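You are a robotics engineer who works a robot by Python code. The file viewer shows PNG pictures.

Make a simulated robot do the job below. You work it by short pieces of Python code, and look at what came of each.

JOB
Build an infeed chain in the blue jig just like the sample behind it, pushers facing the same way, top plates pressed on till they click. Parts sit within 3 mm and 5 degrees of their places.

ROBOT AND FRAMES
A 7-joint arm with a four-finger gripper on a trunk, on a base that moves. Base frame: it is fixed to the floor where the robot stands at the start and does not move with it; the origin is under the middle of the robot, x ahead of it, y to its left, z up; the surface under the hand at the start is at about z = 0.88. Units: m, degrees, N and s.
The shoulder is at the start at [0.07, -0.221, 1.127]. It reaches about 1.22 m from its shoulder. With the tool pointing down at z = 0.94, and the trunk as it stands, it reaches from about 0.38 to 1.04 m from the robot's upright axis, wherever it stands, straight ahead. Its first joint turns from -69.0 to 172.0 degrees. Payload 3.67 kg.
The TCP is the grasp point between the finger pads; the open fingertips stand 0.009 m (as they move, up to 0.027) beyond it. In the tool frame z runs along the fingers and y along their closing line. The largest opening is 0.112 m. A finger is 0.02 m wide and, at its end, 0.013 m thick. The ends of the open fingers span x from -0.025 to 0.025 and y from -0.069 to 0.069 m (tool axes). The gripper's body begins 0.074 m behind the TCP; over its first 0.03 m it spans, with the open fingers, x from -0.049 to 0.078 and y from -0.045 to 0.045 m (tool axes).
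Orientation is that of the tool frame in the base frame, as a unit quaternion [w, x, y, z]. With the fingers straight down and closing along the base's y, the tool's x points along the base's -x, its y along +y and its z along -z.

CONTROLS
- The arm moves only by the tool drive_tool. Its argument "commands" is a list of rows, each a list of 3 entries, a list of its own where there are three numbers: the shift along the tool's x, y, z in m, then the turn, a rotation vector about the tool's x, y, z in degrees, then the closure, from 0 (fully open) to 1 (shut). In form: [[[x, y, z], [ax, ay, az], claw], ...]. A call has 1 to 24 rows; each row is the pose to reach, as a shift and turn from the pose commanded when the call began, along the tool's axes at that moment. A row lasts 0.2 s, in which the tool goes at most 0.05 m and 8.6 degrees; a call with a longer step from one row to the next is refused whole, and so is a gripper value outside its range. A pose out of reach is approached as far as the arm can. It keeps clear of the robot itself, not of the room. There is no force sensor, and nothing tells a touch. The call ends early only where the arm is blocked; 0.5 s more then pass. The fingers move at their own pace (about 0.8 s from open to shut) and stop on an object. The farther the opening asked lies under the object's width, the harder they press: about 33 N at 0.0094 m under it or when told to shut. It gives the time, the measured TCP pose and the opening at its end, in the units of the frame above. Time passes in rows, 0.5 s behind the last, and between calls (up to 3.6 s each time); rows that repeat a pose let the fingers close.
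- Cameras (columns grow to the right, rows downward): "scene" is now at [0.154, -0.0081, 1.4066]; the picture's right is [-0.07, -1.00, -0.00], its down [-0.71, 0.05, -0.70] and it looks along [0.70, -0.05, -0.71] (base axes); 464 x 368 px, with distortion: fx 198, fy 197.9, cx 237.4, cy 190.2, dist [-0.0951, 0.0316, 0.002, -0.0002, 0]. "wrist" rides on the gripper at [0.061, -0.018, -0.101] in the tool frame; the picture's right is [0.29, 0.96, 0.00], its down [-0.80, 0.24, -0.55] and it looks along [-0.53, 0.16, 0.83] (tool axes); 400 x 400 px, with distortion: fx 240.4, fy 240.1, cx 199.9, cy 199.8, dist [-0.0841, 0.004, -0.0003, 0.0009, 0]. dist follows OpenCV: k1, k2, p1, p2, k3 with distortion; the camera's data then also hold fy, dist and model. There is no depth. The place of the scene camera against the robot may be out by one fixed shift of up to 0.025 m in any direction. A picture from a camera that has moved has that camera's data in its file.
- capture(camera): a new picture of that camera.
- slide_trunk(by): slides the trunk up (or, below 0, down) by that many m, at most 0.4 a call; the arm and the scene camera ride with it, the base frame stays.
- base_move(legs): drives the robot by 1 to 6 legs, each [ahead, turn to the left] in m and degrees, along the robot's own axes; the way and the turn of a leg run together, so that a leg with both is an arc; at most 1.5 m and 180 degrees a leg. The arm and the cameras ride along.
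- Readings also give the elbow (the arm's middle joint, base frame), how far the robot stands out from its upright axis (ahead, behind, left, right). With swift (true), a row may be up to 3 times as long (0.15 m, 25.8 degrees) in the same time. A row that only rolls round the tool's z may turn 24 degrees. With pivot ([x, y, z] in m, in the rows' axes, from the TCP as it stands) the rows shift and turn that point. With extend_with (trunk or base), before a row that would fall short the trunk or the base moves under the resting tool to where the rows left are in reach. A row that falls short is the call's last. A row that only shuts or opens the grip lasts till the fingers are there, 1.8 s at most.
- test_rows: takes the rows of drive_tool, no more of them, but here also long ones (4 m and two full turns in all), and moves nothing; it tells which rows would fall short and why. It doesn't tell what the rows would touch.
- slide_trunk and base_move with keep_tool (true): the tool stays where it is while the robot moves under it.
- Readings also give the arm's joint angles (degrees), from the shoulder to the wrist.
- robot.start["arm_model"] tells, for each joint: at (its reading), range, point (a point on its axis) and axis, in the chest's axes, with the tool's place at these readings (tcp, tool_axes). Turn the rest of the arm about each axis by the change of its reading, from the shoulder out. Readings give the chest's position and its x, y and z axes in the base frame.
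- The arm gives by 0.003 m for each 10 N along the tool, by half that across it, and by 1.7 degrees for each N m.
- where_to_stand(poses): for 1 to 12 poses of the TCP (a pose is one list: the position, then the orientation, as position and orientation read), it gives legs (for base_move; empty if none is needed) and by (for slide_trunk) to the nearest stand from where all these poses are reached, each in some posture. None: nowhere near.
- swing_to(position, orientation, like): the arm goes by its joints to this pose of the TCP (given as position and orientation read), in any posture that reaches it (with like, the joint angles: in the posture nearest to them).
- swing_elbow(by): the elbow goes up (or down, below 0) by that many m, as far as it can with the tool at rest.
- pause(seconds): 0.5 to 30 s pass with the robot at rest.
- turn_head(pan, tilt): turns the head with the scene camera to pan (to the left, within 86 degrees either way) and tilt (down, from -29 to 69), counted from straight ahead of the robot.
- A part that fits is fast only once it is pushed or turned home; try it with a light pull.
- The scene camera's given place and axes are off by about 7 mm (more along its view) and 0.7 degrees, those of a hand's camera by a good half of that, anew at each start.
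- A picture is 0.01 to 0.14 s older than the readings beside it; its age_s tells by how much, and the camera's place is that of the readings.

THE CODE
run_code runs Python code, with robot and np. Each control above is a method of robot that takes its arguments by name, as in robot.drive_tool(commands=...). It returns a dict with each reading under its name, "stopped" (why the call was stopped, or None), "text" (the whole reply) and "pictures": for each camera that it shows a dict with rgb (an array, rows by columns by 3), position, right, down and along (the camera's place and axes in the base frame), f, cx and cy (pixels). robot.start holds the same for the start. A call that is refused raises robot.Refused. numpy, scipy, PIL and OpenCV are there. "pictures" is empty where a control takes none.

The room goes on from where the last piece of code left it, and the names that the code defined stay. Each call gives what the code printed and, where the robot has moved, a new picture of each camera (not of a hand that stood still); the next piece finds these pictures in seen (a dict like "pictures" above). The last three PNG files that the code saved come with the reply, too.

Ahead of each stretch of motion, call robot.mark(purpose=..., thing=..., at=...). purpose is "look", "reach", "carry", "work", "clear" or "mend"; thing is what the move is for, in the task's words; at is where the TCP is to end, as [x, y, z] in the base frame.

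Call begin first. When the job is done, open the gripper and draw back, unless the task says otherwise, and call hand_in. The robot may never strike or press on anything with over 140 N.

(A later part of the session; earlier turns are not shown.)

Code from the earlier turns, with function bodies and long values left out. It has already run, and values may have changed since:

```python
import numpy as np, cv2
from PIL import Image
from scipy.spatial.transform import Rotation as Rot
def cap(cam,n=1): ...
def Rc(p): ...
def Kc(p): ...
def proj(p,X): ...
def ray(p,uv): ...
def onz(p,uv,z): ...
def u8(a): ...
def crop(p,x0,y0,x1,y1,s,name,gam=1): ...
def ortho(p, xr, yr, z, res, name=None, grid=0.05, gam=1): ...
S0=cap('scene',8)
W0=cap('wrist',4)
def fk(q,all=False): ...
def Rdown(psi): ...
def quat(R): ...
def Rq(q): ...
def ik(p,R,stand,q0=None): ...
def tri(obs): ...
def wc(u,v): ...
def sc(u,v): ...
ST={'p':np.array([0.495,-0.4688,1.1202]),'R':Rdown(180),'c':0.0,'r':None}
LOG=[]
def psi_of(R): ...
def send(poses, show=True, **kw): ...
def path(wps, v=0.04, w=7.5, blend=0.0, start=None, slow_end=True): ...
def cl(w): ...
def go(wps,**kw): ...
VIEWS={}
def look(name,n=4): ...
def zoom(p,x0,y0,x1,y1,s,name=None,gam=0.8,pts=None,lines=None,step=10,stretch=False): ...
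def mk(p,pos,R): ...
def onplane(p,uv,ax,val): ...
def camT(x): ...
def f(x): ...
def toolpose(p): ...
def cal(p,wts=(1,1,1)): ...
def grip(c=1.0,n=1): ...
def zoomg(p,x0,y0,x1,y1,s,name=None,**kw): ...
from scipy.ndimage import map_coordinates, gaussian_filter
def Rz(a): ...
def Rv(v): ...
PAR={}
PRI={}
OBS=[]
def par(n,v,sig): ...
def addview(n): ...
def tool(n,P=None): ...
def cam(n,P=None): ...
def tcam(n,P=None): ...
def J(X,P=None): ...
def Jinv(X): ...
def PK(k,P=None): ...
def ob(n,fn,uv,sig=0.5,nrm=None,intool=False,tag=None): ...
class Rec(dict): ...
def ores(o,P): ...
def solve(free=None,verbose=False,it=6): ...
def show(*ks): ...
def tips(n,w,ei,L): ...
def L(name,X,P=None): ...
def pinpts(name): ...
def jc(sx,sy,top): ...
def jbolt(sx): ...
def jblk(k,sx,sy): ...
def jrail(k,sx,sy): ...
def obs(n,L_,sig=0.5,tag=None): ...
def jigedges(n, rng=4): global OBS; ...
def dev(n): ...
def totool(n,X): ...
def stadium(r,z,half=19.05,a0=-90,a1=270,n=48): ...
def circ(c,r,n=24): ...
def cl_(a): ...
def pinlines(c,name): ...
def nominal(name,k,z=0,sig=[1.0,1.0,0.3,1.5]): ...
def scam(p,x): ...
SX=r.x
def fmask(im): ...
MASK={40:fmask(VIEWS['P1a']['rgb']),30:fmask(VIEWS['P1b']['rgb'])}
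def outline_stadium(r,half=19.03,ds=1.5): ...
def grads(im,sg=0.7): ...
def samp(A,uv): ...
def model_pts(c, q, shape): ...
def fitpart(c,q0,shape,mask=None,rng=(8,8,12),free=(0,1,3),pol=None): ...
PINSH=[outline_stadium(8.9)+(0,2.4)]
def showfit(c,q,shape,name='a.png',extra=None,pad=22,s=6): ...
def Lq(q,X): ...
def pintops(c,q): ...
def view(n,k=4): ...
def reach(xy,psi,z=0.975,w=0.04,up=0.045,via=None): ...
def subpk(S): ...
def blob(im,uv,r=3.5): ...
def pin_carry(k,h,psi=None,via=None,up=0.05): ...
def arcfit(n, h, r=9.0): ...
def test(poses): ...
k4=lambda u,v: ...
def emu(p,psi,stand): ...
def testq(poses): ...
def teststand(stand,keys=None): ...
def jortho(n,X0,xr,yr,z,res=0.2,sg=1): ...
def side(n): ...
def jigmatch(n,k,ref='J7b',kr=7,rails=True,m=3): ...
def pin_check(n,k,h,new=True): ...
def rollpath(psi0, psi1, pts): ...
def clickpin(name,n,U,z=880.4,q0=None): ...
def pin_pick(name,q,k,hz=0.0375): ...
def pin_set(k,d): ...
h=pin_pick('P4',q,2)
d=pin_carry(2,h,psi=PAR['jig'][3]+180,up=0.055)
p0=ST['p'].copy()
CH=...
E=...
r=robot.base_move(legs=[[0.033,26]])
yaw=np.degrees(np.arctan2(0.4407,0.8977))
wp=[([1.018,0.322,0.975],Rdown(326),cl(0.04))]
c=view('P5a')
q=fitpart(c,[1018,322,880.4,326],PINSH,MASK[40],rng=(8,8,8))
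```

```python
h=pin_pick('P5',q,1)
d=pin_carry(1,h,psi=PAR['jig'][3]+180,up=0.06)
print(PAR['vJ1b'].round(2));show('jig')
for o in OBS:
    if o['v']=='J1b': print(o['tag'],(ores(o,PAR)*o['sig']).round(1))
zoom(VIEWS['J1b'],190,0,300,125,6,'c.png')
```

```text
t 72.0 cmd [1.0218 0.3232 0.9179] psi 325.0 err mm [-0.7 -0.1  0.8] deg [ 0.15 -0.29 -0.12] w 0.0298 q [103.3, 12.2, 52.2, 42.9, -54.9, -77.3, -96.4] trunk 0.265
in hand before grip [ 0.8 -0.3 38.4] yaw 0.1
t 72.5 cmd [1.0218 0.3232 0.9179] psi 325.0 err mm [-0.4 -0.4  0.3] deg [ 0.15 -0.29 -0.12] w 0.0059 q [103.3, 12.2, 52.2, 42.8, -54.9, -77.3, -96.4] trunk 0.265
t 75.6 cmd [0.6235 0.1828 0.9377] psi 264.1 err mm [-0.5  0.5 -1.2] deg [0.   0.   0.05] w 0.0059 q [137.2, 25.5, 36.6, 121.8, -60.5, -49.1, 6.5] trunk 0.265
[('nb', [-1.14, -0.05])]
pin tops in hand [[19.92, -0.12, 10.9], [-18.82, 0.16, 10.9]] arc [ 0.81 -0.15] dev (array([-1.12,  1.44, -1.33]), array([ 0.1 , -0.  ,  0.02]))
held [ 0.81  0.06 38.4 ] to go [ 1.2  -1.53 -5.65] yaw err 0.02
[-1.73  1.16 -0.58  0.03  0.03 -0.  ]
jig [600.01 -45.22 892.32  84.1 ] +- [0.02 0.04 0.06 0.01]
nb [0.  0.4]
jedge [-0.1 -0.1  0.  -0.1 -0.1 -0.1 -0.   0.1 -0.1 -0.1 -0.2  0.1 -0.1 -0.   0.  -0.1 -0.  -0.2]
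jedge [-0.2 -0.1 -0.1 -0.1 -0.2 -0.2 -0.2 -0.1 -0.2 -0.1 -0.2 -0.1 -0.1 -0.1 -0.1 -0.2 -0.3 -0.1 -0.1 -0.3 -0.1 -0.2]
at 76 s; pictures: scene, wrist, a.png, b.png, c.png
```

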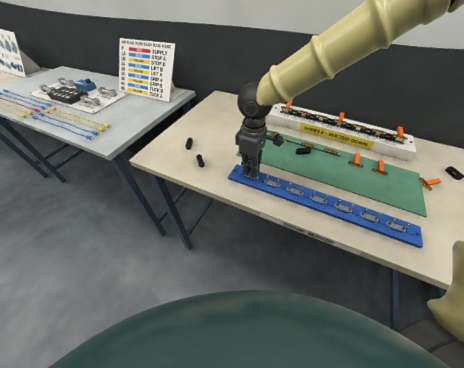

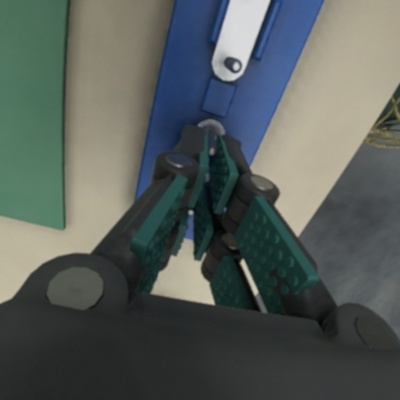

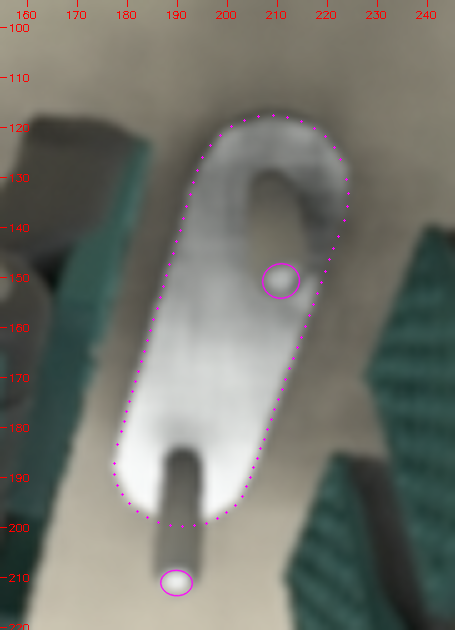

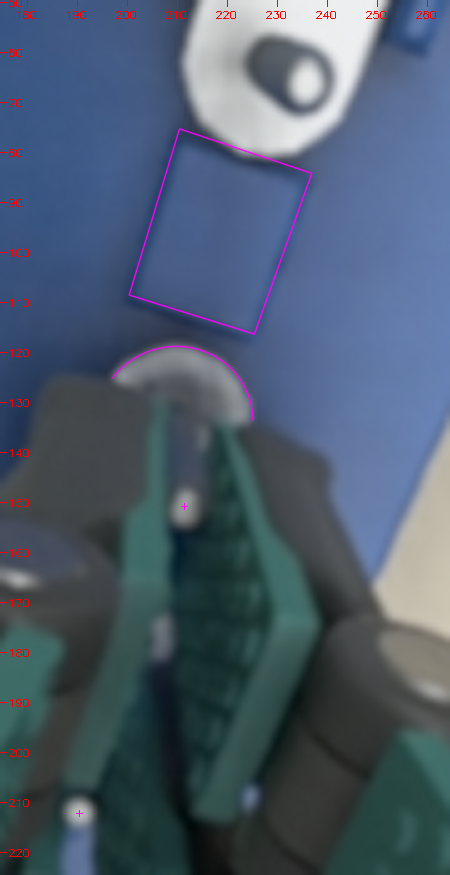

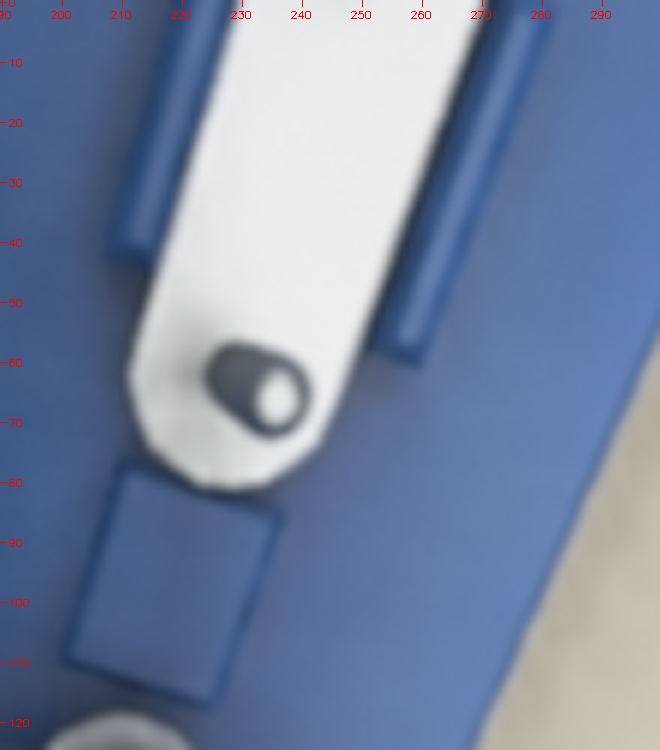

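```python
par('st2',[0,0,0],[2,2,0.15]);STAND='st2'
for n in ('P5a','P5b','J1b'): VIEWS[n]['stand']='st2'
def tool(n,P=None):
    P=P or PAR;p=VIEWS[n];x=P['v'+n];t,R=p['t0']+x[:3]/1000,Rv(x[3:])@p['R0']
    if 'stand' in p:
        b=P[p['stand']];M=Rz(b[2]);o=np.array([0.6,0,0]);t=M@(t-o)+o+[b[0]/1000,b[1]/1000,0];R=M@R
    return t,R
def view(n,k=4): look(n,k);VIEWS[n]['stand']=STAND;addview(n);return cam(n)
OBS[:]=[o for o in OBS if not(o['v']=='J1b' and o['tag']=='nb')]
for o in OBS: o.pop('dep',None)
obs('J1b',[(jblk(1.5,-1,-1),(209.7,76.7)),(jblk(1.5,-1,1),(236.7,85.3)),(jblk(1.5,1,1),(225.3,117.5)),(jblk(1.5,1,-1),(200.2,109.5))],tag='feat')
solve();show('jig','st2','cx','pitch','jd','vJ1b')
for k in range(2,8): print(k,(Jinv(PAR['L%d'%k][:3]/1000)-[PK(k),0,0]).round(2))
d=pin_check('J1b',1,h,False)
assert np.abs(d[:2]).max()<0.003
pin_set(1,d+[0.0002,0,0])
```

```text
jig [600.23 -45.06 892.2   84.07] +- [0.15 0.41 0.47 0.05]
st2 [-1.25  0.82  0.03] +- [0.66 0.92 0.11]
cx [ 0.03 -2.06  1.59 -0.44  0.02 -0.17] +- [0.21 0.23 0.4  0.09 0.08 0.05]
pitch [38.12] +- [0.07]
jd [299.33  34.71  11.88 287.73   3.     9.13   7.58   2.69  13.45  12.01   4.58] +- [0.55 0.09 0.29 0.61 0.43 0.06 0.06 0.27 0.11 0.13 0.51]
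vJ1b [-0.09  0.06 -0.53  0.01  0.    0.  ] +- [0.53 0.53 0.31 0.09 0.09 0.08]
2 [0.91 0.06 0.1 ]
3 [-0.08  0.65  0.07]
4 [0.57 0.48 0.08]
5 [-0.32 -0.27  0.13]
6 [-0.75 -0.59  0.1 ]
7 [-0.12  0.35  1.06]
pin tops in hand [[19.95, -0.08, 10.9], [-18.8, 0.18, 10.9]] arc [ 0.81 -0.15] dev (array([-0.82,  1.17, -1.29]), array([ 0.07, -0.03,  0.05]))
held [ 0.81  0.08 38.4 ] to go [ 1.3  -0.86 -5.81] yaw err 0.09
t 76.7 cmd [0.625  0.182  0.9317] psi 264.1 err mm [-0.5  2.1  0.1] deg [0.   0.   0.14] w 0.0059 q [136.9, 25.3, 36.1, 121.7, -60.8, -48.7, 6.5] trunk 0.265
t 77.2 cmd [0.625  0.182  0.9317] psi 264.1 err mm [-0.2  1.7 -0.6] deg [0.01 0.16 0.14] w 0.0301 q [136.8, 25.3, 36.1, 121.7, -60.8, -48.6, 6.5] trunk 0.265
seat [1.62 0.04 0.  ] 0.15
Traceback (most recent call last):
  File "code37", line 17, in <module>
    pin_set(1,d+[0.0002,0,0])
    ~~~~~~~^^^^^^^^^^^^^^^^^^
  File "code30", line 14, in pin_set
    assert np.abs(e).max()<1.6
           ^^^^^^^^^^^^^^^^^^^
AssertionError
at 77 s; pictures: scene, wrist, b.png, c.png
```

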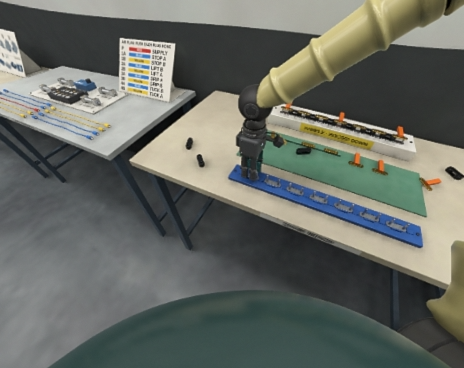

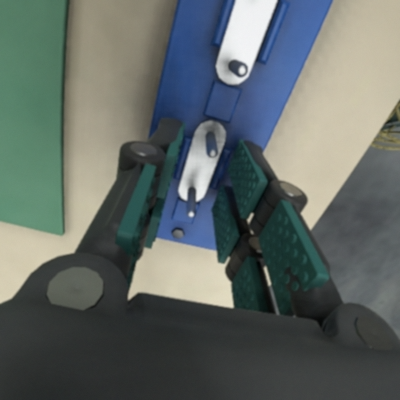

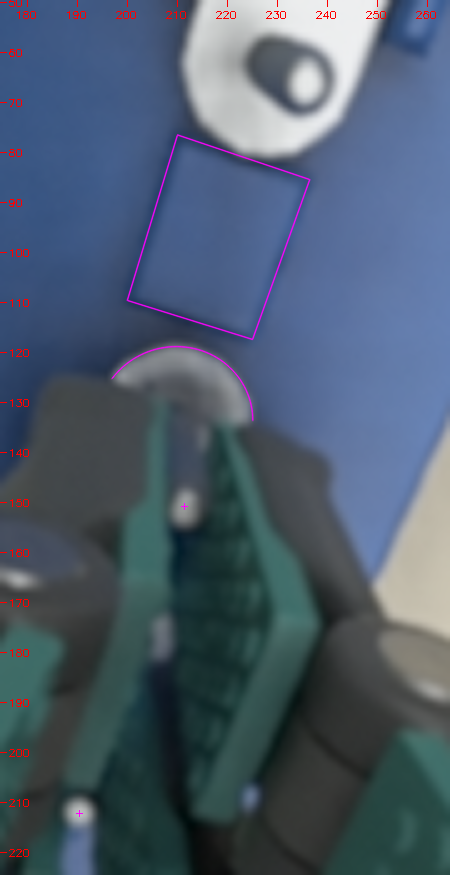

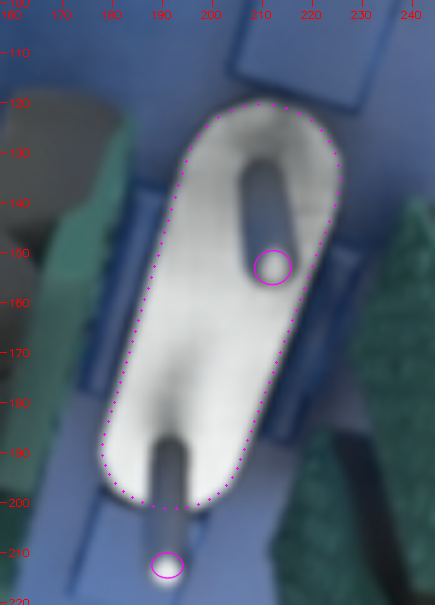

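```python
T=[zoom(VIEWS[n],165,175,215,240,6) for n in ('J7d','J3d','J2d','J1d')]
T2=[zoom(VIEWS[n],195,72,245,137,6) for n in ('J7d','J3d','J2d','J1d')]
Image.fromarray(np.vstack([np.hstack(T2),np.hstack(T)])).save('a.png')
```

```text
at 77 s; pictures: a.png
```

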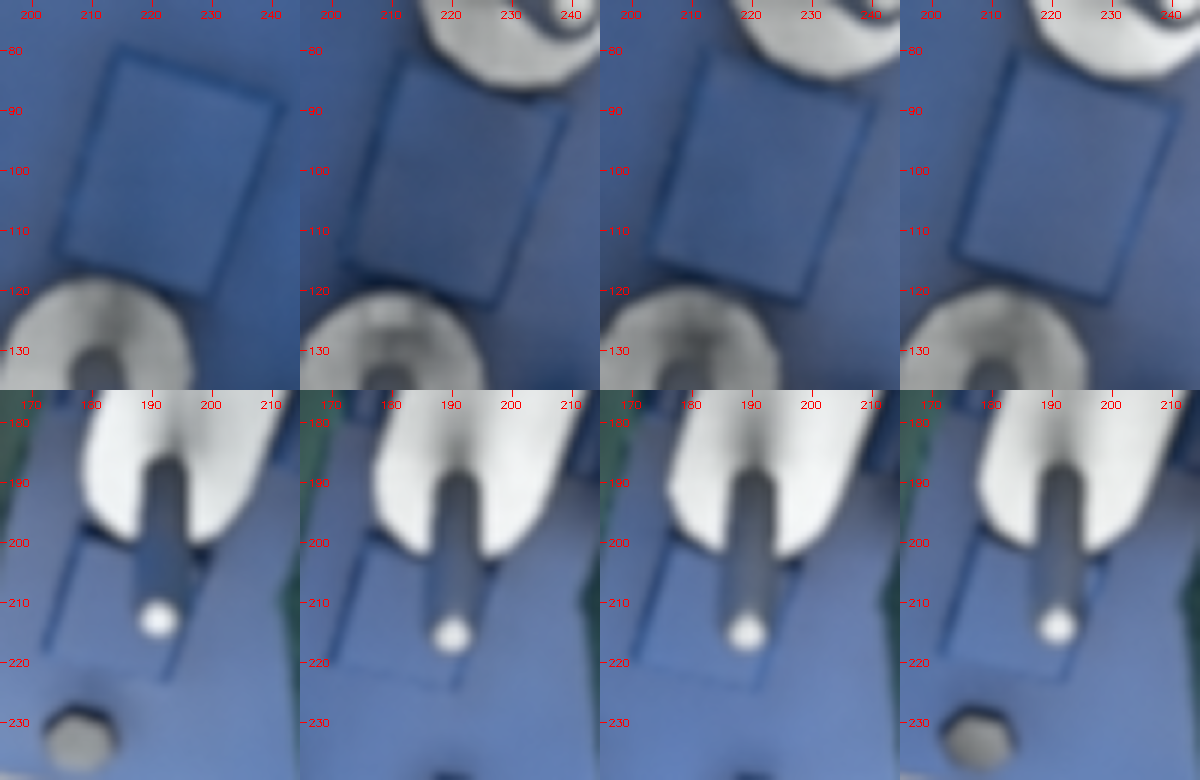

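```python
T=[zoom(VIEWS[n],165,190,215,240,6) for n in ('J4d','J5d','J6d')]
T2=[zoom(VIEWS[n],195,72,245,130,6) for n in ('J4d','J5d','J6d')]
Image.fromarray(np.vstack([np.hstack(T2),np.hstack(T)])).save('a.png')
def blkobs(n,k,U,F=None):
    sg=side(n);kk=k-.5*sg
    L_=[(jblk(kk,sg*a,sg*b),u) for (a,b),u in zip([(1,1),(1,-1),(-1,-1),(-1,1)],U)]
    if F: L_+=[(jblk(k+.5*sg,-sg,sg*b),u) for b,u in zip((1,-1),F)]
    obs(n,L_,tag='feat')
OBS[:]=[o for o in OBS if o['tag'] not in('nb','L7')]
blkobs('J3d',3,[(211.5,81.3),(239.5,89.7),(227,122.8),(201.8,114.8)],[(170,220.2),(190.8,224.6)])
blkobs('J2d',2,[(212.2,80.2),(240.5,88.7),(228.3,122),(203,113.8)],[(170.3,219.3),(191,224.4)])
blkobs('J1d',1,[(214,79.8),(241.5,88.5),(229.2,121.8),(203.8,113.7)],[(171.7,218.7),(192,223.2)])
obs('J1d',[(jbolt(1),(177.7,233))],tag='bolt');obs('J7d',[(jbolt(-1),(178,233.3))],tag='bolt')
def pintop(k,s_):
    # s_=+1: the pin towards pocket 1
    return lambda P:L('L%d'%k,[s_*P['pitch'][0]/2,0,P['pin'][0]+P['pin'][1]],P)
def dogpk(n,uv,rpx,r=3):
    g=VIEWS[n]['rgb'][...,0].astype(float);g=np.sqrt(g);g=gaussian_filter(g,rpx*.55)-gaussian_filter(g,rpx*1.1)
    x0,y0=int(round(uv[0]-r)),int(round(uv[1]-r));S=g[y0:y0+2*r+1,x0:x0+2*r+1];i,j,v=subpk(S);return np.array([x0+j,y0+i]),v
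def findpins(n,pins,tiles=None,sig=0.4,r=3):
    c=cam(n)
    for k,s_ in pins:
        X=pintop(k,s_)(PAR);uv=proj(c,X)
        if min(uv)<8 or max(uv)>391: continue
        rp=240*0.0017/np.linalg.norm(X-c['position']);u,v=dogpk(n,uv,rp,r)
        ob(n,pintop(k,s_),u,sig,tag='top%d%+d'%(k,s_))
        if tiles is not None:
            x0,y0=np.clip(np.round(uv).astype(int)-9,0,381);z=zoom(VIEWS[n],x0,y0,x0+18,y0+18,6,pts=[u],step=1000);cv2.putText(z,'%s %d%+d'%(n,k,s_),(1,10),0,0.35,(255,255,0),1);tiles.append(z)
def tilesave(T,name,w=10):
    T=T+[T[0]*0]*(-len(T)%w if len(T)>w else 0);Image.fromarray(np.vstack([np.hstack(T[i:i+w]) for i in range(0,len(T),w)])).save(name)
tiles=[]
for k in range(1,8):
    par('L%d'%k,np.r_[J([PK(k),0,0])*1000,PAR['jig'][3]],[1,1,.5,1.5])
    findpins('J%dd'%k,[(k,1),(k,-1)],tiles)
    if k<=4: findpins('J%dd'%k,[(k+1,1)],tiles);findpins('J%db'%k,[(k+1,1)],tiles)
findpins('P2a',[(5,1),(5,-1)],tiles)
tilesave(tiles,'b.png',12)
```

```text
at 77 s; pictures: a.png, b.png
```

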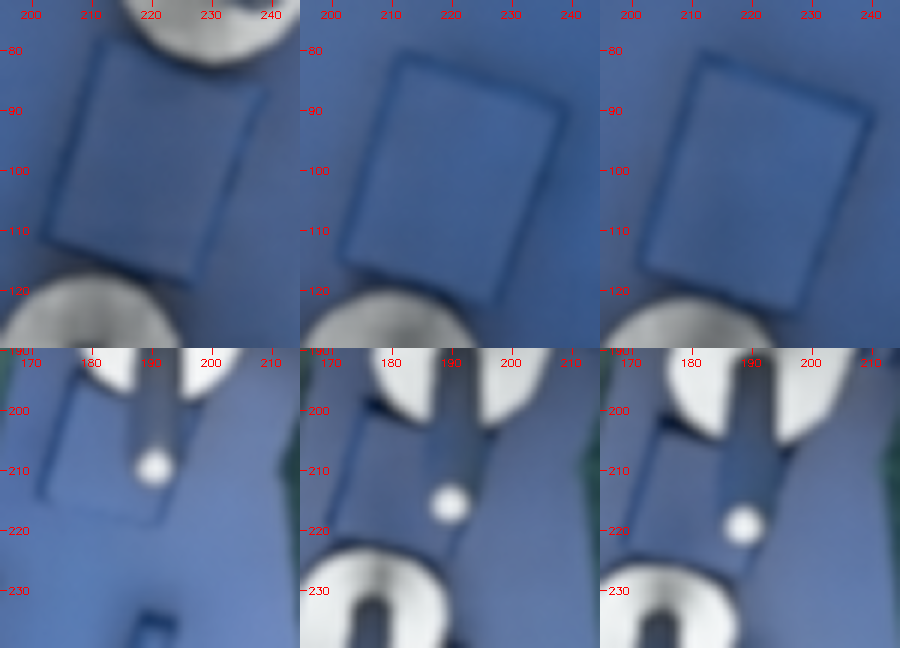

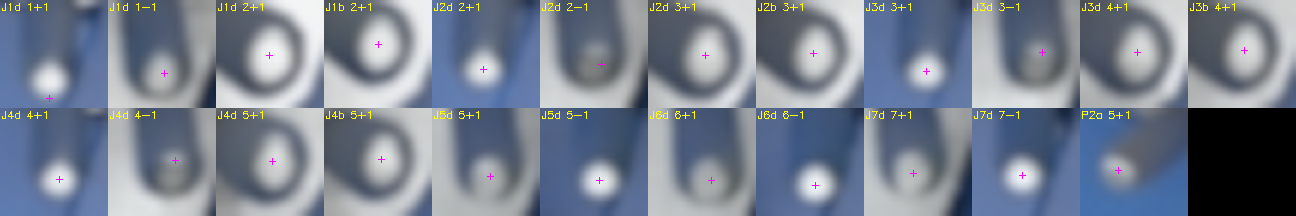

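```python
blkobs('J4d',4,[(211.8,78),(238.5,86.7),(226.7,119.5),(201.5,111.5)],[(171.3,214.7),(191.3,219)])
blkobs('J5d',5,[(211.2,80.2),(239,89.2),(226.8,122.6),(201.3,114.7)])
blkobs('J6d',6,[(211.3,80.7),(239.7,89.7),(227,123.8),(201.2,115.8)])
TOPSH=[outline_stadium(9.25)+(2.4,2.4)]
def basepts(k): return lambda P:L('L%d'%k,[[s_*P['pitch'][0]/2,0,P['pin'][0]] for s_ in(1,-1)],P)
OBS[:]=[o for o in OBS if not str(o['tag']).startswith('top')]
for k in range(1,8):
    n='J%dd'%k;c=cam(n);q=fitpart(c,PAR['L%d'%k],TOPSH,MASK[30],rng=(0,0,0),free=(0,1,2,3))
    ob(n,basepts(k),proj(c,Lq(q,[[19.05,0,2.4],[-19.05,0,2.4]])),0.4,tag='base')
    PRI['L%d'%k][1][:]=[1.5,1.5,3,1.5]
def L(name,X,P=None):
    P=P or PAR;q=P[name].copy()
    if name[0]=='L': q[2]=P['jig'][2]
    return (np.asarray(X,float)@Rz(q[3]).T+q[:3])/1000
for o in OBS: o.pop('dep',None)
solve()
tiles=[]
for k in range(1,8):
    sg=side('J%dd'%k)
    findpins('J%dd'%k,[(k,-sg)],tiles)
    if k in(1,5,6,7): findpins('J%dd'%k,[(k,sg)],tiles,sig=0.6)
    if k<=4: findpins('J%dd'%k,[(k+1,1)],tiles);findpins('J%db'%k,[(k+1,1)],tiles)
findpins('P2a',[(5,1)],tiles)
solve();show('jig','st2','cx','pitch','pin','jd')
def seats():
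    for k in range(1,8): q=PAR['L%d'%k];print(k,(Jinv(q[:3]/1000)-[PK(k),0,0])[:2].round(2),(q[3]-PAR['jig'][3]).round(2),end=' | ')
    print()
seats()
print([(o['v'],o['tag'],(ores(o,PAR)*o['sig']).round(1).tolist()) for o in OBS if np.abs(ores(o,PAR)).max()>2])
a=zoom(VIEWS['P4a'],305,160,385,230,7,gam=0.5);b=zoom(VIEWS['P1b'],35,190,105,260,7,gam=0.5);c_=zoom(W0,110,85,170,155,7,gam=0.5)
Image.fromarray(np.hstack([a,b,c_])).save('a.png')
```

```text
jig [600.17 -45.26 892.97  84.07] +- [0.15 0.17 0.45 0.04]
st2 [-1.15  0.43 -0.04] +- [0.52 0.49 0.09]
cx [ 0.02 -2.09  1.55 -0.48 -0.01 -0.15] +- [0.19 0.21 0.39 0.08 0.07 0.05]
pitch [38.1] +- [0.04]
pin [ 3.29 25.49  9.    3.  ] +- [0.22 0.18 1.   0.5 ]
jd [299.21  34.57  12.06 287.65   2.9    9.09   7.53   2.42  13.43  11.99   4.29] +- [0.34 0.06 0.28 0.35 0.3  0.04 0.04 0.2  0.1  0.13 0.49]
1 [ 0.76 -0.22] -0.13 | 2 [ 0.55 -0.47] -0.1 | 3 [0.14 0.29] -0.06 | 4 [0.57 0.24] -0.31 | 5 [-0.28 -0.5 ] 0.04 | 6 [-0.31 -0.47] -0.07 | 7 [-0.06  0.44] -0.05 | 
[('P1b', 'jig', [-0.3, -0.3, 0.8, 0.1, -0.4, 0.1, 0.3, 1.4, -0.3, 0.1, -0.0, 0.6, 0.1, -0.4])]
at 77 s; pictures: a.png
```

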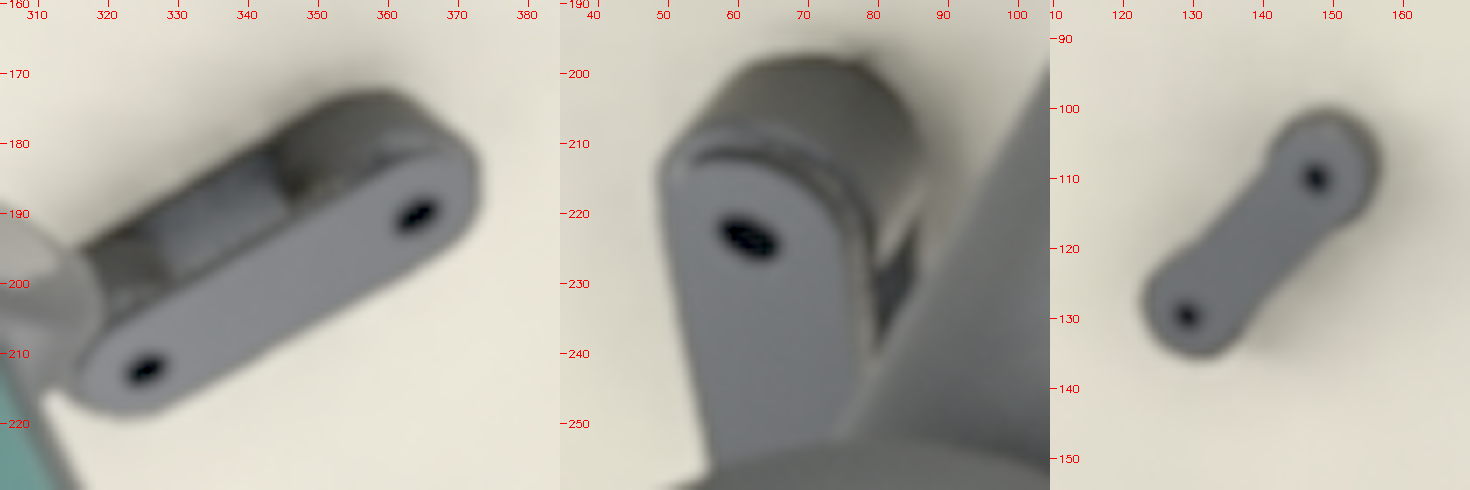

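```python
par('blk',[19,11],[2,1])   # height, roller radius
def holes(name): return lambda P:L(name,[[s_*P['pitch'][0]/2,0,P['blk'][0]] for s_ in(1,-1)],P)
def clickblk(name,n,U,z=880.9,sz=0.5):
    c=cam(n)
    if name not in PAR:
        A,B=onz(c,U,(z+PAR['blk'][0])/1000);par(name,np.r_[(A+B)[:2]*500,z,np.degrees(np.arctan2(*(A-B)[[1,0]]))%360],[20,20,sz,10])
    ob(n,holes(name),U,0.3,tag=name);solve([name,'v'+n,'blk']);print(name,PAR[name].round(2),PAR['blk'].round(2),(ores(OBS[-1],PAR)*.3).round(1));return PAR[name].copy()
clickblk('B1','W0',[(147.6,109.8),(129.2,129.5)])
ob('P1b',lambda P:holes('B1')(P)[0],(61.6,223.5),0.3,tag='B1');ob('P1a',lambda P:holes('B1')(P)[0],(92.6,181.7),0.5,tag='B1')
q=clickblk('B5','P4a',[(364.3,190.1),(325.6,212.3)])
solve(['B1','B5','blk','vW0','vP1b','vP1a','vP4a']);show('B1','B5','blk');q=PAR['B5'].copy()
def darkspot(n,uv,rpx,r=5):
    g=np.log(VIEWS[n]['rgb'].mean(2)+8);g=-(gaussian_filter(g,rpx*.6)-gaussian_filter(g,rpx*1.3))
    x0,y0=int(round(uv[0]-r)),int(round(uv[1]-r));S=g[y0:y0+2*r+1,x0:x0+2*r+1];i,j,v=subpk(S);return np.array([x0+j,y0+i]),v
BLKSH=lambda:[outline_stadium(9.25)+(PAR['blk'][0],PAR['blk'][0])]
def findblk(name,n,q,r=5,img='a.png',z=880.9,sz=0.5):
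    c=cam(n);X=Lq(q,[[19.05,0,PAR['blk'][0]],[-19.05,0,PAR['blk'][0]]]);U=[]
    for x in X:
        u,v=darkspot(n,proj(c,x),240*0.003/np.linalg.norm(x-c['position']),r);U.append(u)
    q=clickblk(name,n,U,z,sz)
    if img: 
        ex=[proj(c,Lq(q,circ([s_*19.05,0,PAR['blk'][0]],3.3))) for s_ in(1,-1)]+[proj(c,Lq(q,circ([s_*19.05,0,PAR['blk'][0]-3],11))) for s_ in(1,-1)]
        z_=showfit(dict(c,rgb=255*(c['rgb']/255)**0.6),q,BLKSH(),img,extra=ex,pad=24,s=5)
    return q
robot.mark(purpose="reach",thing="black link at the near left",at=[q[0]/1000,q[1]/1000,0.913])
reach(q[:2]/1000,q[3],z=0.972)
view('B5a');q=findblk('B5','B5a',q)
```

```text
B1 [ 539.67 -538.68  880.89  149.51] [18.77 11.  ] [ 0. -0. -0.  0.]
B5 [641.21 383.51 881.   219.31] [17.75 11.  ] [-0.1  0.1  0.1 -0.1]
B1 [ 539.94 -538.75  880.72  149.43] +- [0.37 0.43 0.48 0.75]
B5 [641.21 383.51 881.   219.31] +- [0.95 0.9  0.48 0.82]
blk [17.75 11.  ] +- [0.73 1.  ]
t 80.2 cmd [0.6412 0.3835 0.972 ] psi 219.3 err mm [-0.7  0.8  1.2] deg [ 0.04 -0.11 -0.04] w 0.0402 q [134.0, 4.3, 39.7, 98.7, -39.8, -51.6, 41.6] trunk 0.265
B5 [640.85 383.86 880.68 218.94] [17.68 11.  ] [-0.1 -0.1 -0.   0. ]
at 80 s; pictures: scene, wrist, a.png
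```

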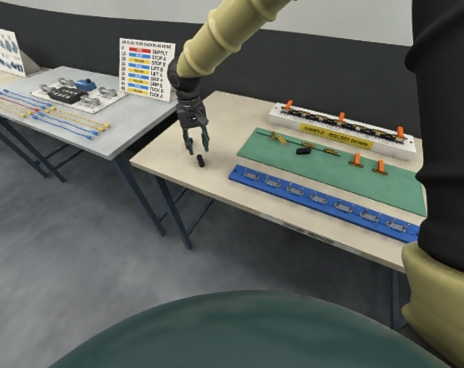

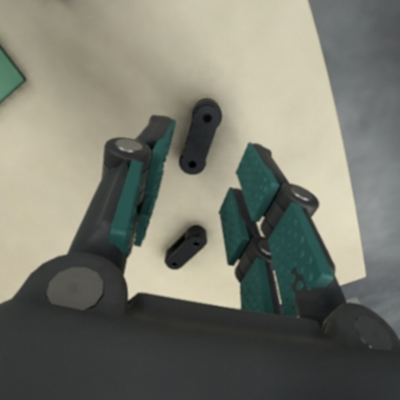

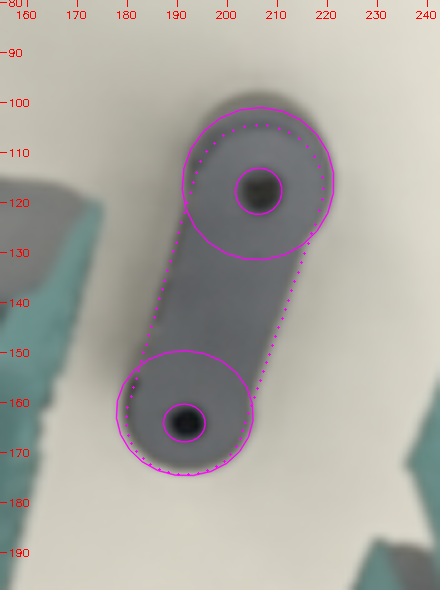

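```python
def pinxy(k,s_): return L('L%d'%k,[s_*PAR['pitch'][0]/2,0,0])
def slot(j):
    # black link between pockets j and j+1, or (j integer + top) see later
    a,b=pinxy(j,-1),pinxy(j+1,1);e=a-b;return (a+b)/2,np.degrees(np.arctan2(e[1],e[0])),np.linalg.norm(e)*1000
def heldholes(n,h0,ztop,r=5,rh=3.3):
    c=tcam(n);U=[];V=[]
    for s_ in(1,-1):
        X=np.array([h0[0]+s_*19.05,0,ztop])/1000;u,v=darkspot(n,proj(c,X),240*rh/1000/np.linalg.norm(X-c['position']),r);U.append(u);V.append(v)
    A=onz(c,U,ztop/1000)*1000;return A,U,V
def blk_pick(name,q,hz=0.031,R=None,w=0.04):
    R=Rdown(q[3]) if R is None else R
    go([(np.array(q[:3])/1000+[0,0,hz]-np.r_[dev(name+'a')[0][:2],0]/2000,R,cl(w))],v=0.03)
    view(name+'b');q2=findblk(name,name+'b',q,img=None);h=totool(name+'b',q2[:3]/1000)*1000
    print('in hand before grip',h.round(1),'yaw',(q2[3]-psi_of(tool(name+'b')[1])).round(1))
    assert abs(h[0])<2.5 and abs(h[1])<3
    r=grip(1.0);assert 0.016<r['grip_width']<0.025
    return h
def blk_carry(j,h,flip,up=0.06,via=None):
    c0,psi,dd=slot(j);R=Rdown(psi+180*flip);tg=c0+[0,0,0.0032]-R@np.array([h[0],0,h[2]])/1000
    robot.mark(purpose="carry",thing="black link onto the pins of links %d and %d"%(j,j+1),at=tg.tolist())
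    p0=ST['p'].copy()
    go([(p0+[0,0,up],ST['R'],1)]+(via or [])+[(tg+[0,0,0.058]-OFF,R,1),(tg+[0,0,0.032]-OFF,R,1)],blend=0.5,v=0.045)
    return blk_check('K%db'%j,j,h)
OFF=np.array([-0.0007,0.001,0])
def blk_check(n,j,h,new=True,pins=None):
    tiles=[]
    if new:
        view(n);jigedges(n);solve(['v'+n]);sg=side(n)
        if pins is None: pins=[(j+1,-1)] if sg<0 else [(j,1)]
        findpins(n,pins,tiles,r=4);solve(['v'+n,'st2']);jigedges(n);solve(['v'+n,'st2'])
    zt=h[2]-PAR['blk'][0];A,U,V=heldholes(n,h,zt);t,R=tool(n)
    print('holes in hand',A.round(2).tolist(),np.round(V,2),'dist %.2f'%np.linalg.norm(A[0]-A[1]),'dev',dev(n))
    W=t+(A+[0,0,PAR['blk'][0]])@R.T/1000;c0,psi,dd=slot(j);e=(W[0]-W[1])*side(n)
    d=c0+[0,0,0.0032]-W.mean(0);dy=psi-np.degrees(np.arctan2(e[1],e[0]));print('to go',(d*1000).round(2),'turn %.2f'%dy,'pin gap %.2f'%dd)
    cc=cam(n);ls=[proj(cc,L('L%d'%k,cl_(stadium(9.25,3.2)))) for k in (j,j+1)]
    pts_=U+[o['uv'][0] for o in OBS if o['v']==n and str(o['tag']).startswith('top')]
    zoom(VIEWS[n],165,20,275,230,4,'b.png',gam=0.55,lines=ls,pts=pts_)
    return d,dy
h=blk_pick('B5',q)
d,dy=blk_carry(1,h,1)
```

```text
t 81.2 cmd [0.6411 0.3837 0.9117] psi 218.9 err mm [ 0.8  0.4 -0.8] deg [ 0.    0.   -0.15] w 0.0402 q [130.3, 2.4, 37.3, 99.1, -41.7, -46.8, 43.5] trunk 0.265
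B5 [640.86 383.79 880.75 219.11] [17.69 11.  ] [ 0.   0.3  0.  -0.3]
in hand before grip [ 0.8 -0.4 30. ] yaw 0.4
t 81.9 cmd [0.6411 0.3837 0.9117] psi 218.9 err mm [-0.3  1.2 -0.6] deg [ 0.    0.   -0.15] w 0.0207 q [130.4, 2.4, 37.3, 99.2, -41.7, -46.7, 43.5] trunk 0.265
t 84.9 cmd [0.621  0.1446 0.9582] psi 264.5 err mm [-0.7 -0.1 -1.8] deg [ 0.15 -0.17 -0.14] w 0.0204 q [141.0, 29.8, 34.8, 125.1, -60.9, -50.8, 4.8] trunk 0.265
holes in hand [[18.8, -0.25, 12.34], [-19.13, -0.24, 12.34]] [0.54 0.76] dist 37.93 dev (array([-0.85,  0.96, -2.13]), array([ 0.13, -0.22, -0.14]))
to go [ -0.3   -0.94 -29.87] turn 0.11 pin gap 38.31
at 85 s; pictures: scene, wrist, b.png
```

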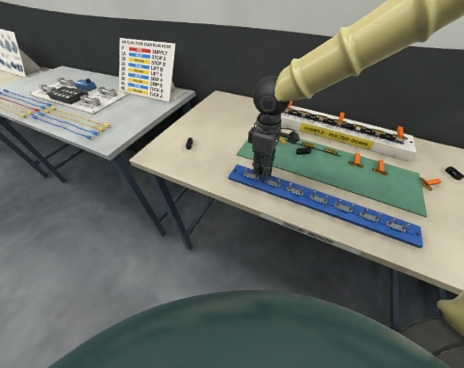

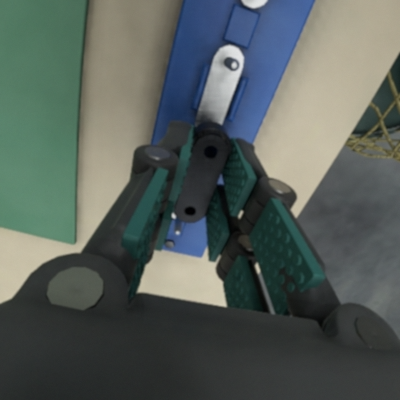

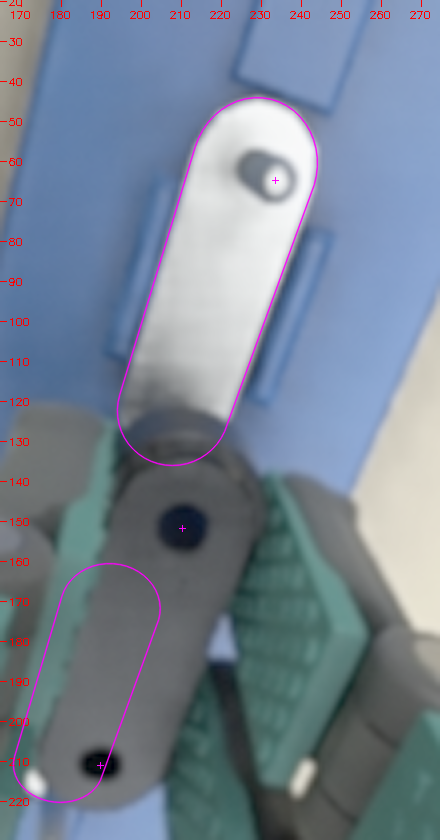

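```python
p0=ST['p'].copy();R=Rz(dy)@ST['R'];tg=p0+d
send([(p0+[d[0],d[1],-0.001],R,1),(p0+[d[0],d[1],-0.006],R,1),(p0+[d[0],d[1],-0.011],R,1)])
d2,dy2=blk_check('K1c',1,h)
```

```text
t 86.1 cmd [0.6207 0.1437 0.9472] psi 264.7 err mm [ 0.3  0.8 -1.7] deg [ 0.15 -0.17 -0.25] w 0.0204 q [140.3, 29.4, 34.1, 125.3, -61.7, -49.6, 5.3] trunk 0.265
holes in hand [[18.67, -0.17, 12.34], [-19.18, -0.26, 12.34]] [0.48 0.74] dist 37.85 dev (array([-0.22,  0.78, -2.  ]), array([ 0.18, -0.18, -0.24]))
to go [ -0.58   0.06 -19.01] turn 0.26 pin gap 38.31
at 86 s; pictures: scene, wrist, b.png
```

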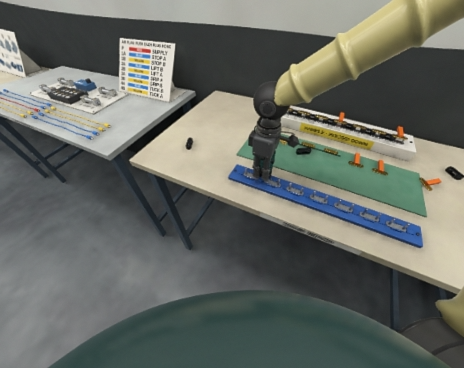

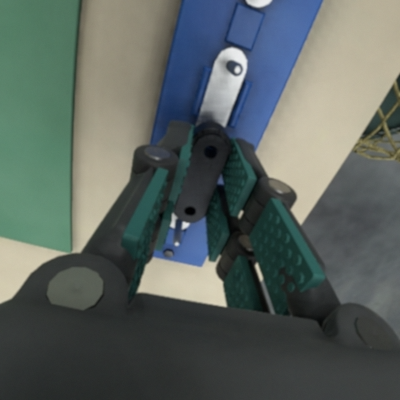

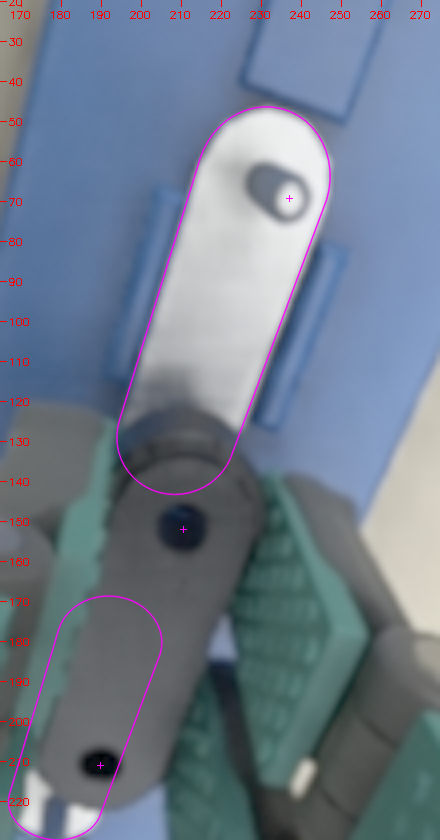

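```python
def blk_release(j,h):
    robot.mark(purpose="clear",thing="black link on pins %d and %d"%(j,j+1),at=ST['p'].tolist())
    grip(cl(0.04));n='K%dd'%j;view(n);jigedges(n);solve(['v'+n]);sg=side(n);tiles=[]
    findpins(n,[(j+1,-1)] if sg<0 else [(j,1)],tiles,r=4);solve(['v'+n,'st2']);cc=cam(n)
    zt=3.2+PAR['blk'][0];ls=[proj(cc,L('L%d'%k,circ([s_*19.05,0,zt],9.25))) for k,s_ in((j,-1),(j+1,1))]
    print('dev',dev(n));zoom(VIEWS[n],165,40,265,250,4,'c.png',gam=0.55,lines=ls,pts=[proj(cc,pintop(k,s_)(PAR)) for k in(j,j+1) for s_ in(1,-1)])
p0=ST['p'].copy();R=Rz(dy2/2)@ST['R']
send([(p0+d2*f,R,1) for f in (0.35,0.7,0.92,1.0)])
blk_release(1,h)
```

```text
t 87.1 cmd [0.6202 0.1437 0.9282] psi 264.8 err mm [0.3 1.6 0.2] deg [ 0.24 -0.09  0.1 ] w 0.0204 q [139.0, 28.5, 33.2, 125.4, -63.1, -47.8, 5.7] trunk 0.265
t 87.8 cmd [0.6202 0.1437 0.9282] psi 264.8 err mm [-0.7  1.3 -2.1] deg [ 0.24 -0.09  0.1 ] w 0.0402 q [139.0, 28.4, 33.1, 125.5, -63.3, -47.6, 5.9] trunk 0.265
dev (array([-0.35,  1.04, -1.64]), array([ 0.22, -0.1 ,  0.04]))
at 88 s; pictures: scene, wrist, c.png
```

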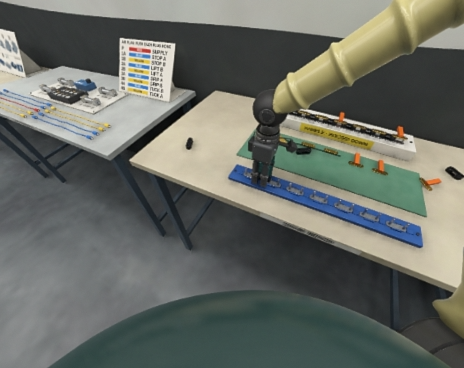

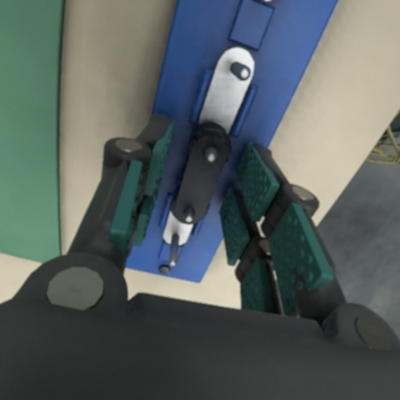

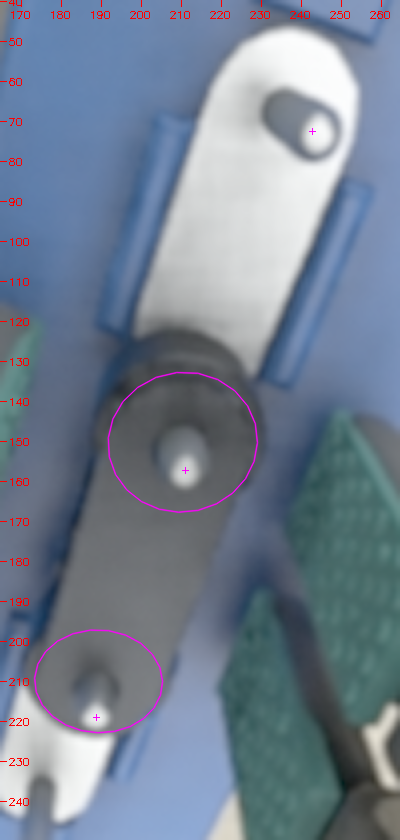

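```python
def moved(k,sg=0.5):
    nm='L%d'%k
    for o in OBS:
        if 'dep' not in o: r=Rec(PAR);r.used=set();ores(o,r);o['dep']=r.used
    OBS[:]=[o for o in OBS if nm not in o['dep']];par(nm,PAR[nm],[sg,sg,1,sg*1.6])
def update(n,ks,pins,img=None):
    for k in ks: moved(k)
    tiles=[];findpins(n,pins,tiles,r=3);solve(['v'+n]+['L%d'%k for k in ks]);seats()
    if img: tilesave(tiles,img)
update('K1d',[1,2],[(2,-1),(2,1),(1,-1),(1,1)],'b.png')
q=clickblk('B4','B5a',[darkspot('B5a',u,2.5,4)[0] for u in [(196.5,242.5),(174.5,263.5)]])
robot.mark(purpose="reach",thing="black link at the far left",at=[q[0]/1000,q[1]/1000,0.912])
reach(q[:2]/1000,q[3],z=0.965,up=0.045)
view('B4a');q=findblk('B4','B4a',q)
```

```text
1 [ 0.74 -0.18] 0.08 | 2 [ 0.73 -0.13] -0.81 | 3 [0.14 0.29] -0.06 | 4 [0.57 0.24] -0.31 | 5 [-0.28 -0.5 ] 0.04 | 6 [-0.31 -0.47] -0.07 | 7 [-0.06  0.44] -0.05 | 
B4 [719.79 474.43 880.99 197.64] [17.69 11.  ] [-0.1  0.2  0.1 -0.2]
t 90.6 cmd [0.7198 0.4744 0.965 ] psi 197.6 err mm [-1.5  1.8 -0.3] deg [-0.06 -0.36 -0.15] w 0.0402 q [126.1, -3.4, 37.4, 77.3, -33.0, -58.6, 53.6] trunk 0.265
B4 [719.72 474.52 880.93 197.72] [17.69 11.  ] [-0.  -0.  -0.1  0.1]
at 91 s; pictures: scene, wrist, b.png, a.png
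```

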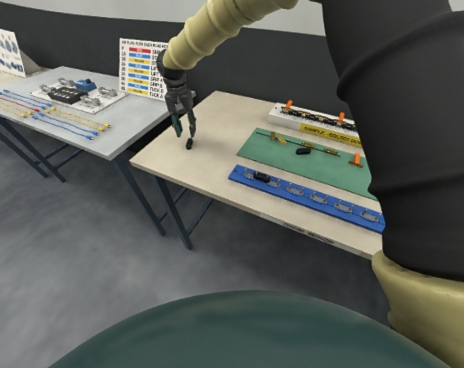

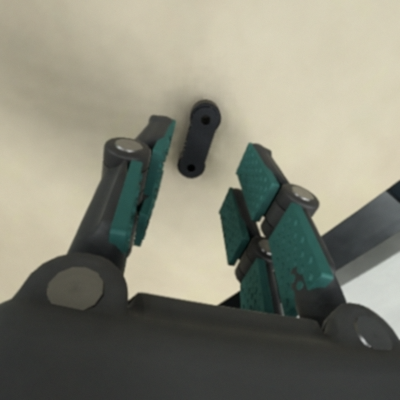

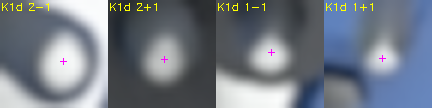

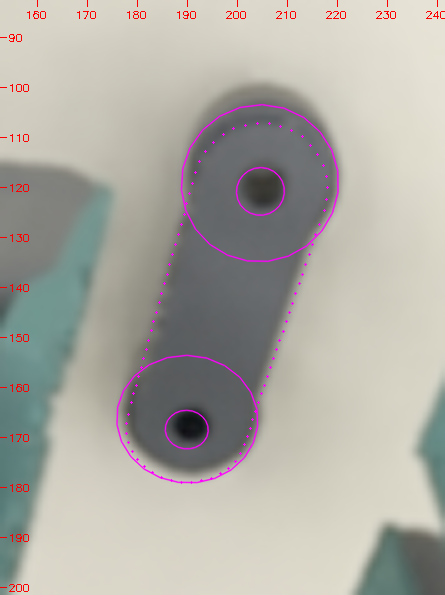

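```python
OFF=np.array([-0.0005,0.0012,-0.0015])
h=blk_pick('B4',q)
d,dy=blk_carry(2,h,1,up=0.065)
```

```text
t 92.1 cmd [0.7201 0.474  0.9119] psi 197.7 err mm [0.9 1.3 0.2] deg [ 0.17 -0.32 -0.11] w 0.0402 q [123.0, -4.1, 36.0, 77.8, -34.5, -55.0, 54.5] trunk 0.265
B4 [719.61 474.46 881.09 197.95] [17.7 11. ] [-0.   0.3 -0.1 -0.3]
in hand before grip [ 1.1 -0.5 31.3] yaw 0.4
t 92.7 cmd [0.7201 0.474  0.9119] psi 197.7 err mm [-0.2  0.3  0.6] deg [ 0.28 -0.3  -0.11] w 0.0208 q [123.0, -4.1, 36.0, 77.9, -34.5, -54.9, 54.5] trunk 0.265
t 95.8 cmd [0.6124 0.0687 0.961 ] psi 263.9 err mm [-0.2 -0.9 -2.3] deg [ 0.07 -0.25 -0.05] w 0.0204 q [146.6, 37.4, 29.0, 131.4, -64.6, -51.9, 3.7] trunk 0.265
holes in hand [[19.08, -0.25, 13.6], [-18.71, -0.23, 13.6]] [0.56 0.71] dist 37.78 dev (array([-0.45,  0.64, -2.13]), array([ 0.11, -0.23, -0.05]))
to go [ -0.51  -0.34 -31.37] turn 0.01 pin gap 38.69
at 96 s; pictures: scene, wrist, b.png
```

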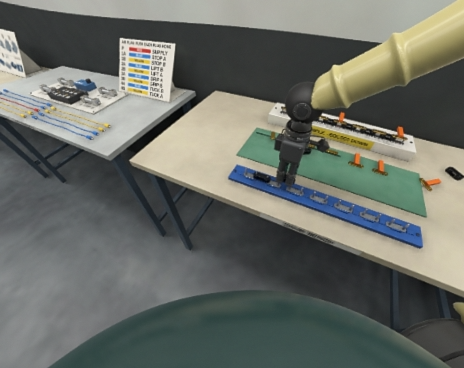

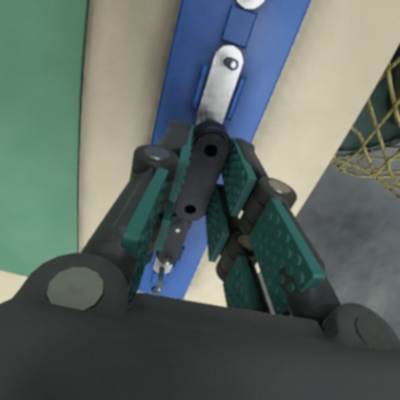

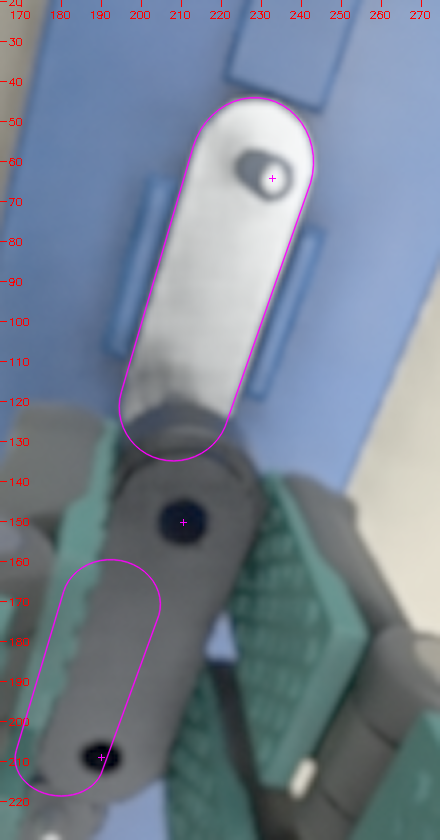

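```python
def blk_insert(j,d,dy):
    assert np.abs(d[:2]).max()<0.003 and abs(dy)<2
    p0=ST['p'].copy();R=Rz(dy)@ST['R'];D=-d[2]-0.0005
    robot.mark(purpose="carry",thing="black link onto the pins of links %d and %d"%(j,j+1),at=(p0+d).tolist())
    r=send([(p0+[d[0],d[1],-z],R,1) for z in (0.002,0.006,0.011,0.018,D-0.004,D)])
    assert r['position'][2]-ST['p'][2]<0.003
blk_insert(2,d,dy);blk_release(2,h)
update('K2d',[2,3],[(3,-1),(3,1),(2,-1),(2,1)])
s0=scam(S0,SX);A,B=onz(s0,[(212.8,158.8),(221,155.8)],0.904);print((A+B)/2,np.linalg.norm(A-B),np.degrees(np.arctan2(*(B-A)[[1,0]]))%360)
q=np.r_[(A+B)[:2]*500,886.9,np.degrees(np.arctan2(*(B-A)[[1,0]]))%360]
robot.mark(purpose="reach",thing="black link on the mat",at=[q[0]/1000,q[1]/1000,0.918])
reach(q[:2]/1000,q[3],z=0.975,up=0.045)
c=view('B3a');zoom(c,0,0,400,300,3,'a.png',gam=0.6,step=20)
```

```text
t 97.2 cmd [0.6119 0.0684 0.9301] psi 263.9 err mm [-0.3  0.  -1.2] deg [ 0.32 -0.18 -0.22] w 0.0204 q [144.2, 36.0, 27.3, 131.8, -67.7, -48.2, 5.6] trunk 0.265
t 97.8 cmd [0.6119 0.0684 0.9301] psi 263.9 err mm [ 0.1 -0.2 -1.5] deg [ 0.32 -0.18 -0.22] w 0.0405 q [144.2, 36.0, 27.2, 131.8, -67.7, -48.2, 5.6] trunk 0.265
dev (array([-0.56, -0.29, -0.99]), array([ 0.27, -0.25, -0.16]))
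1 [ 0.74 -0.18] 0.08 | 2 [0.48 0.21] -1.2 | 3 [0.46 0.29] 0.97 | 4 [0.57 0.24] -0.31 | 5 [-0.28 -0.5 ] 0.04 | 6 [-0.31 -0.47] -0.07 | 7 [-0.06  0.44] -0.05 | 
[0.81179878 0.03013787 0.904     ] 0.037535630000823994 297.50046335878807
t 99.7 cmd [0.8118 0.0301 0.975 ] psi 297.5 err mm [-0.2  0.7 -0.1] deg [-0.06 -0.1  -0.17] w 0.0405 q [137.7, 45.4, 32.7, 107.8, -63.3, -64.6, -51.5] trunk 0.265
at 100 s; pictures: scene, wrist, c.png, a.png
```

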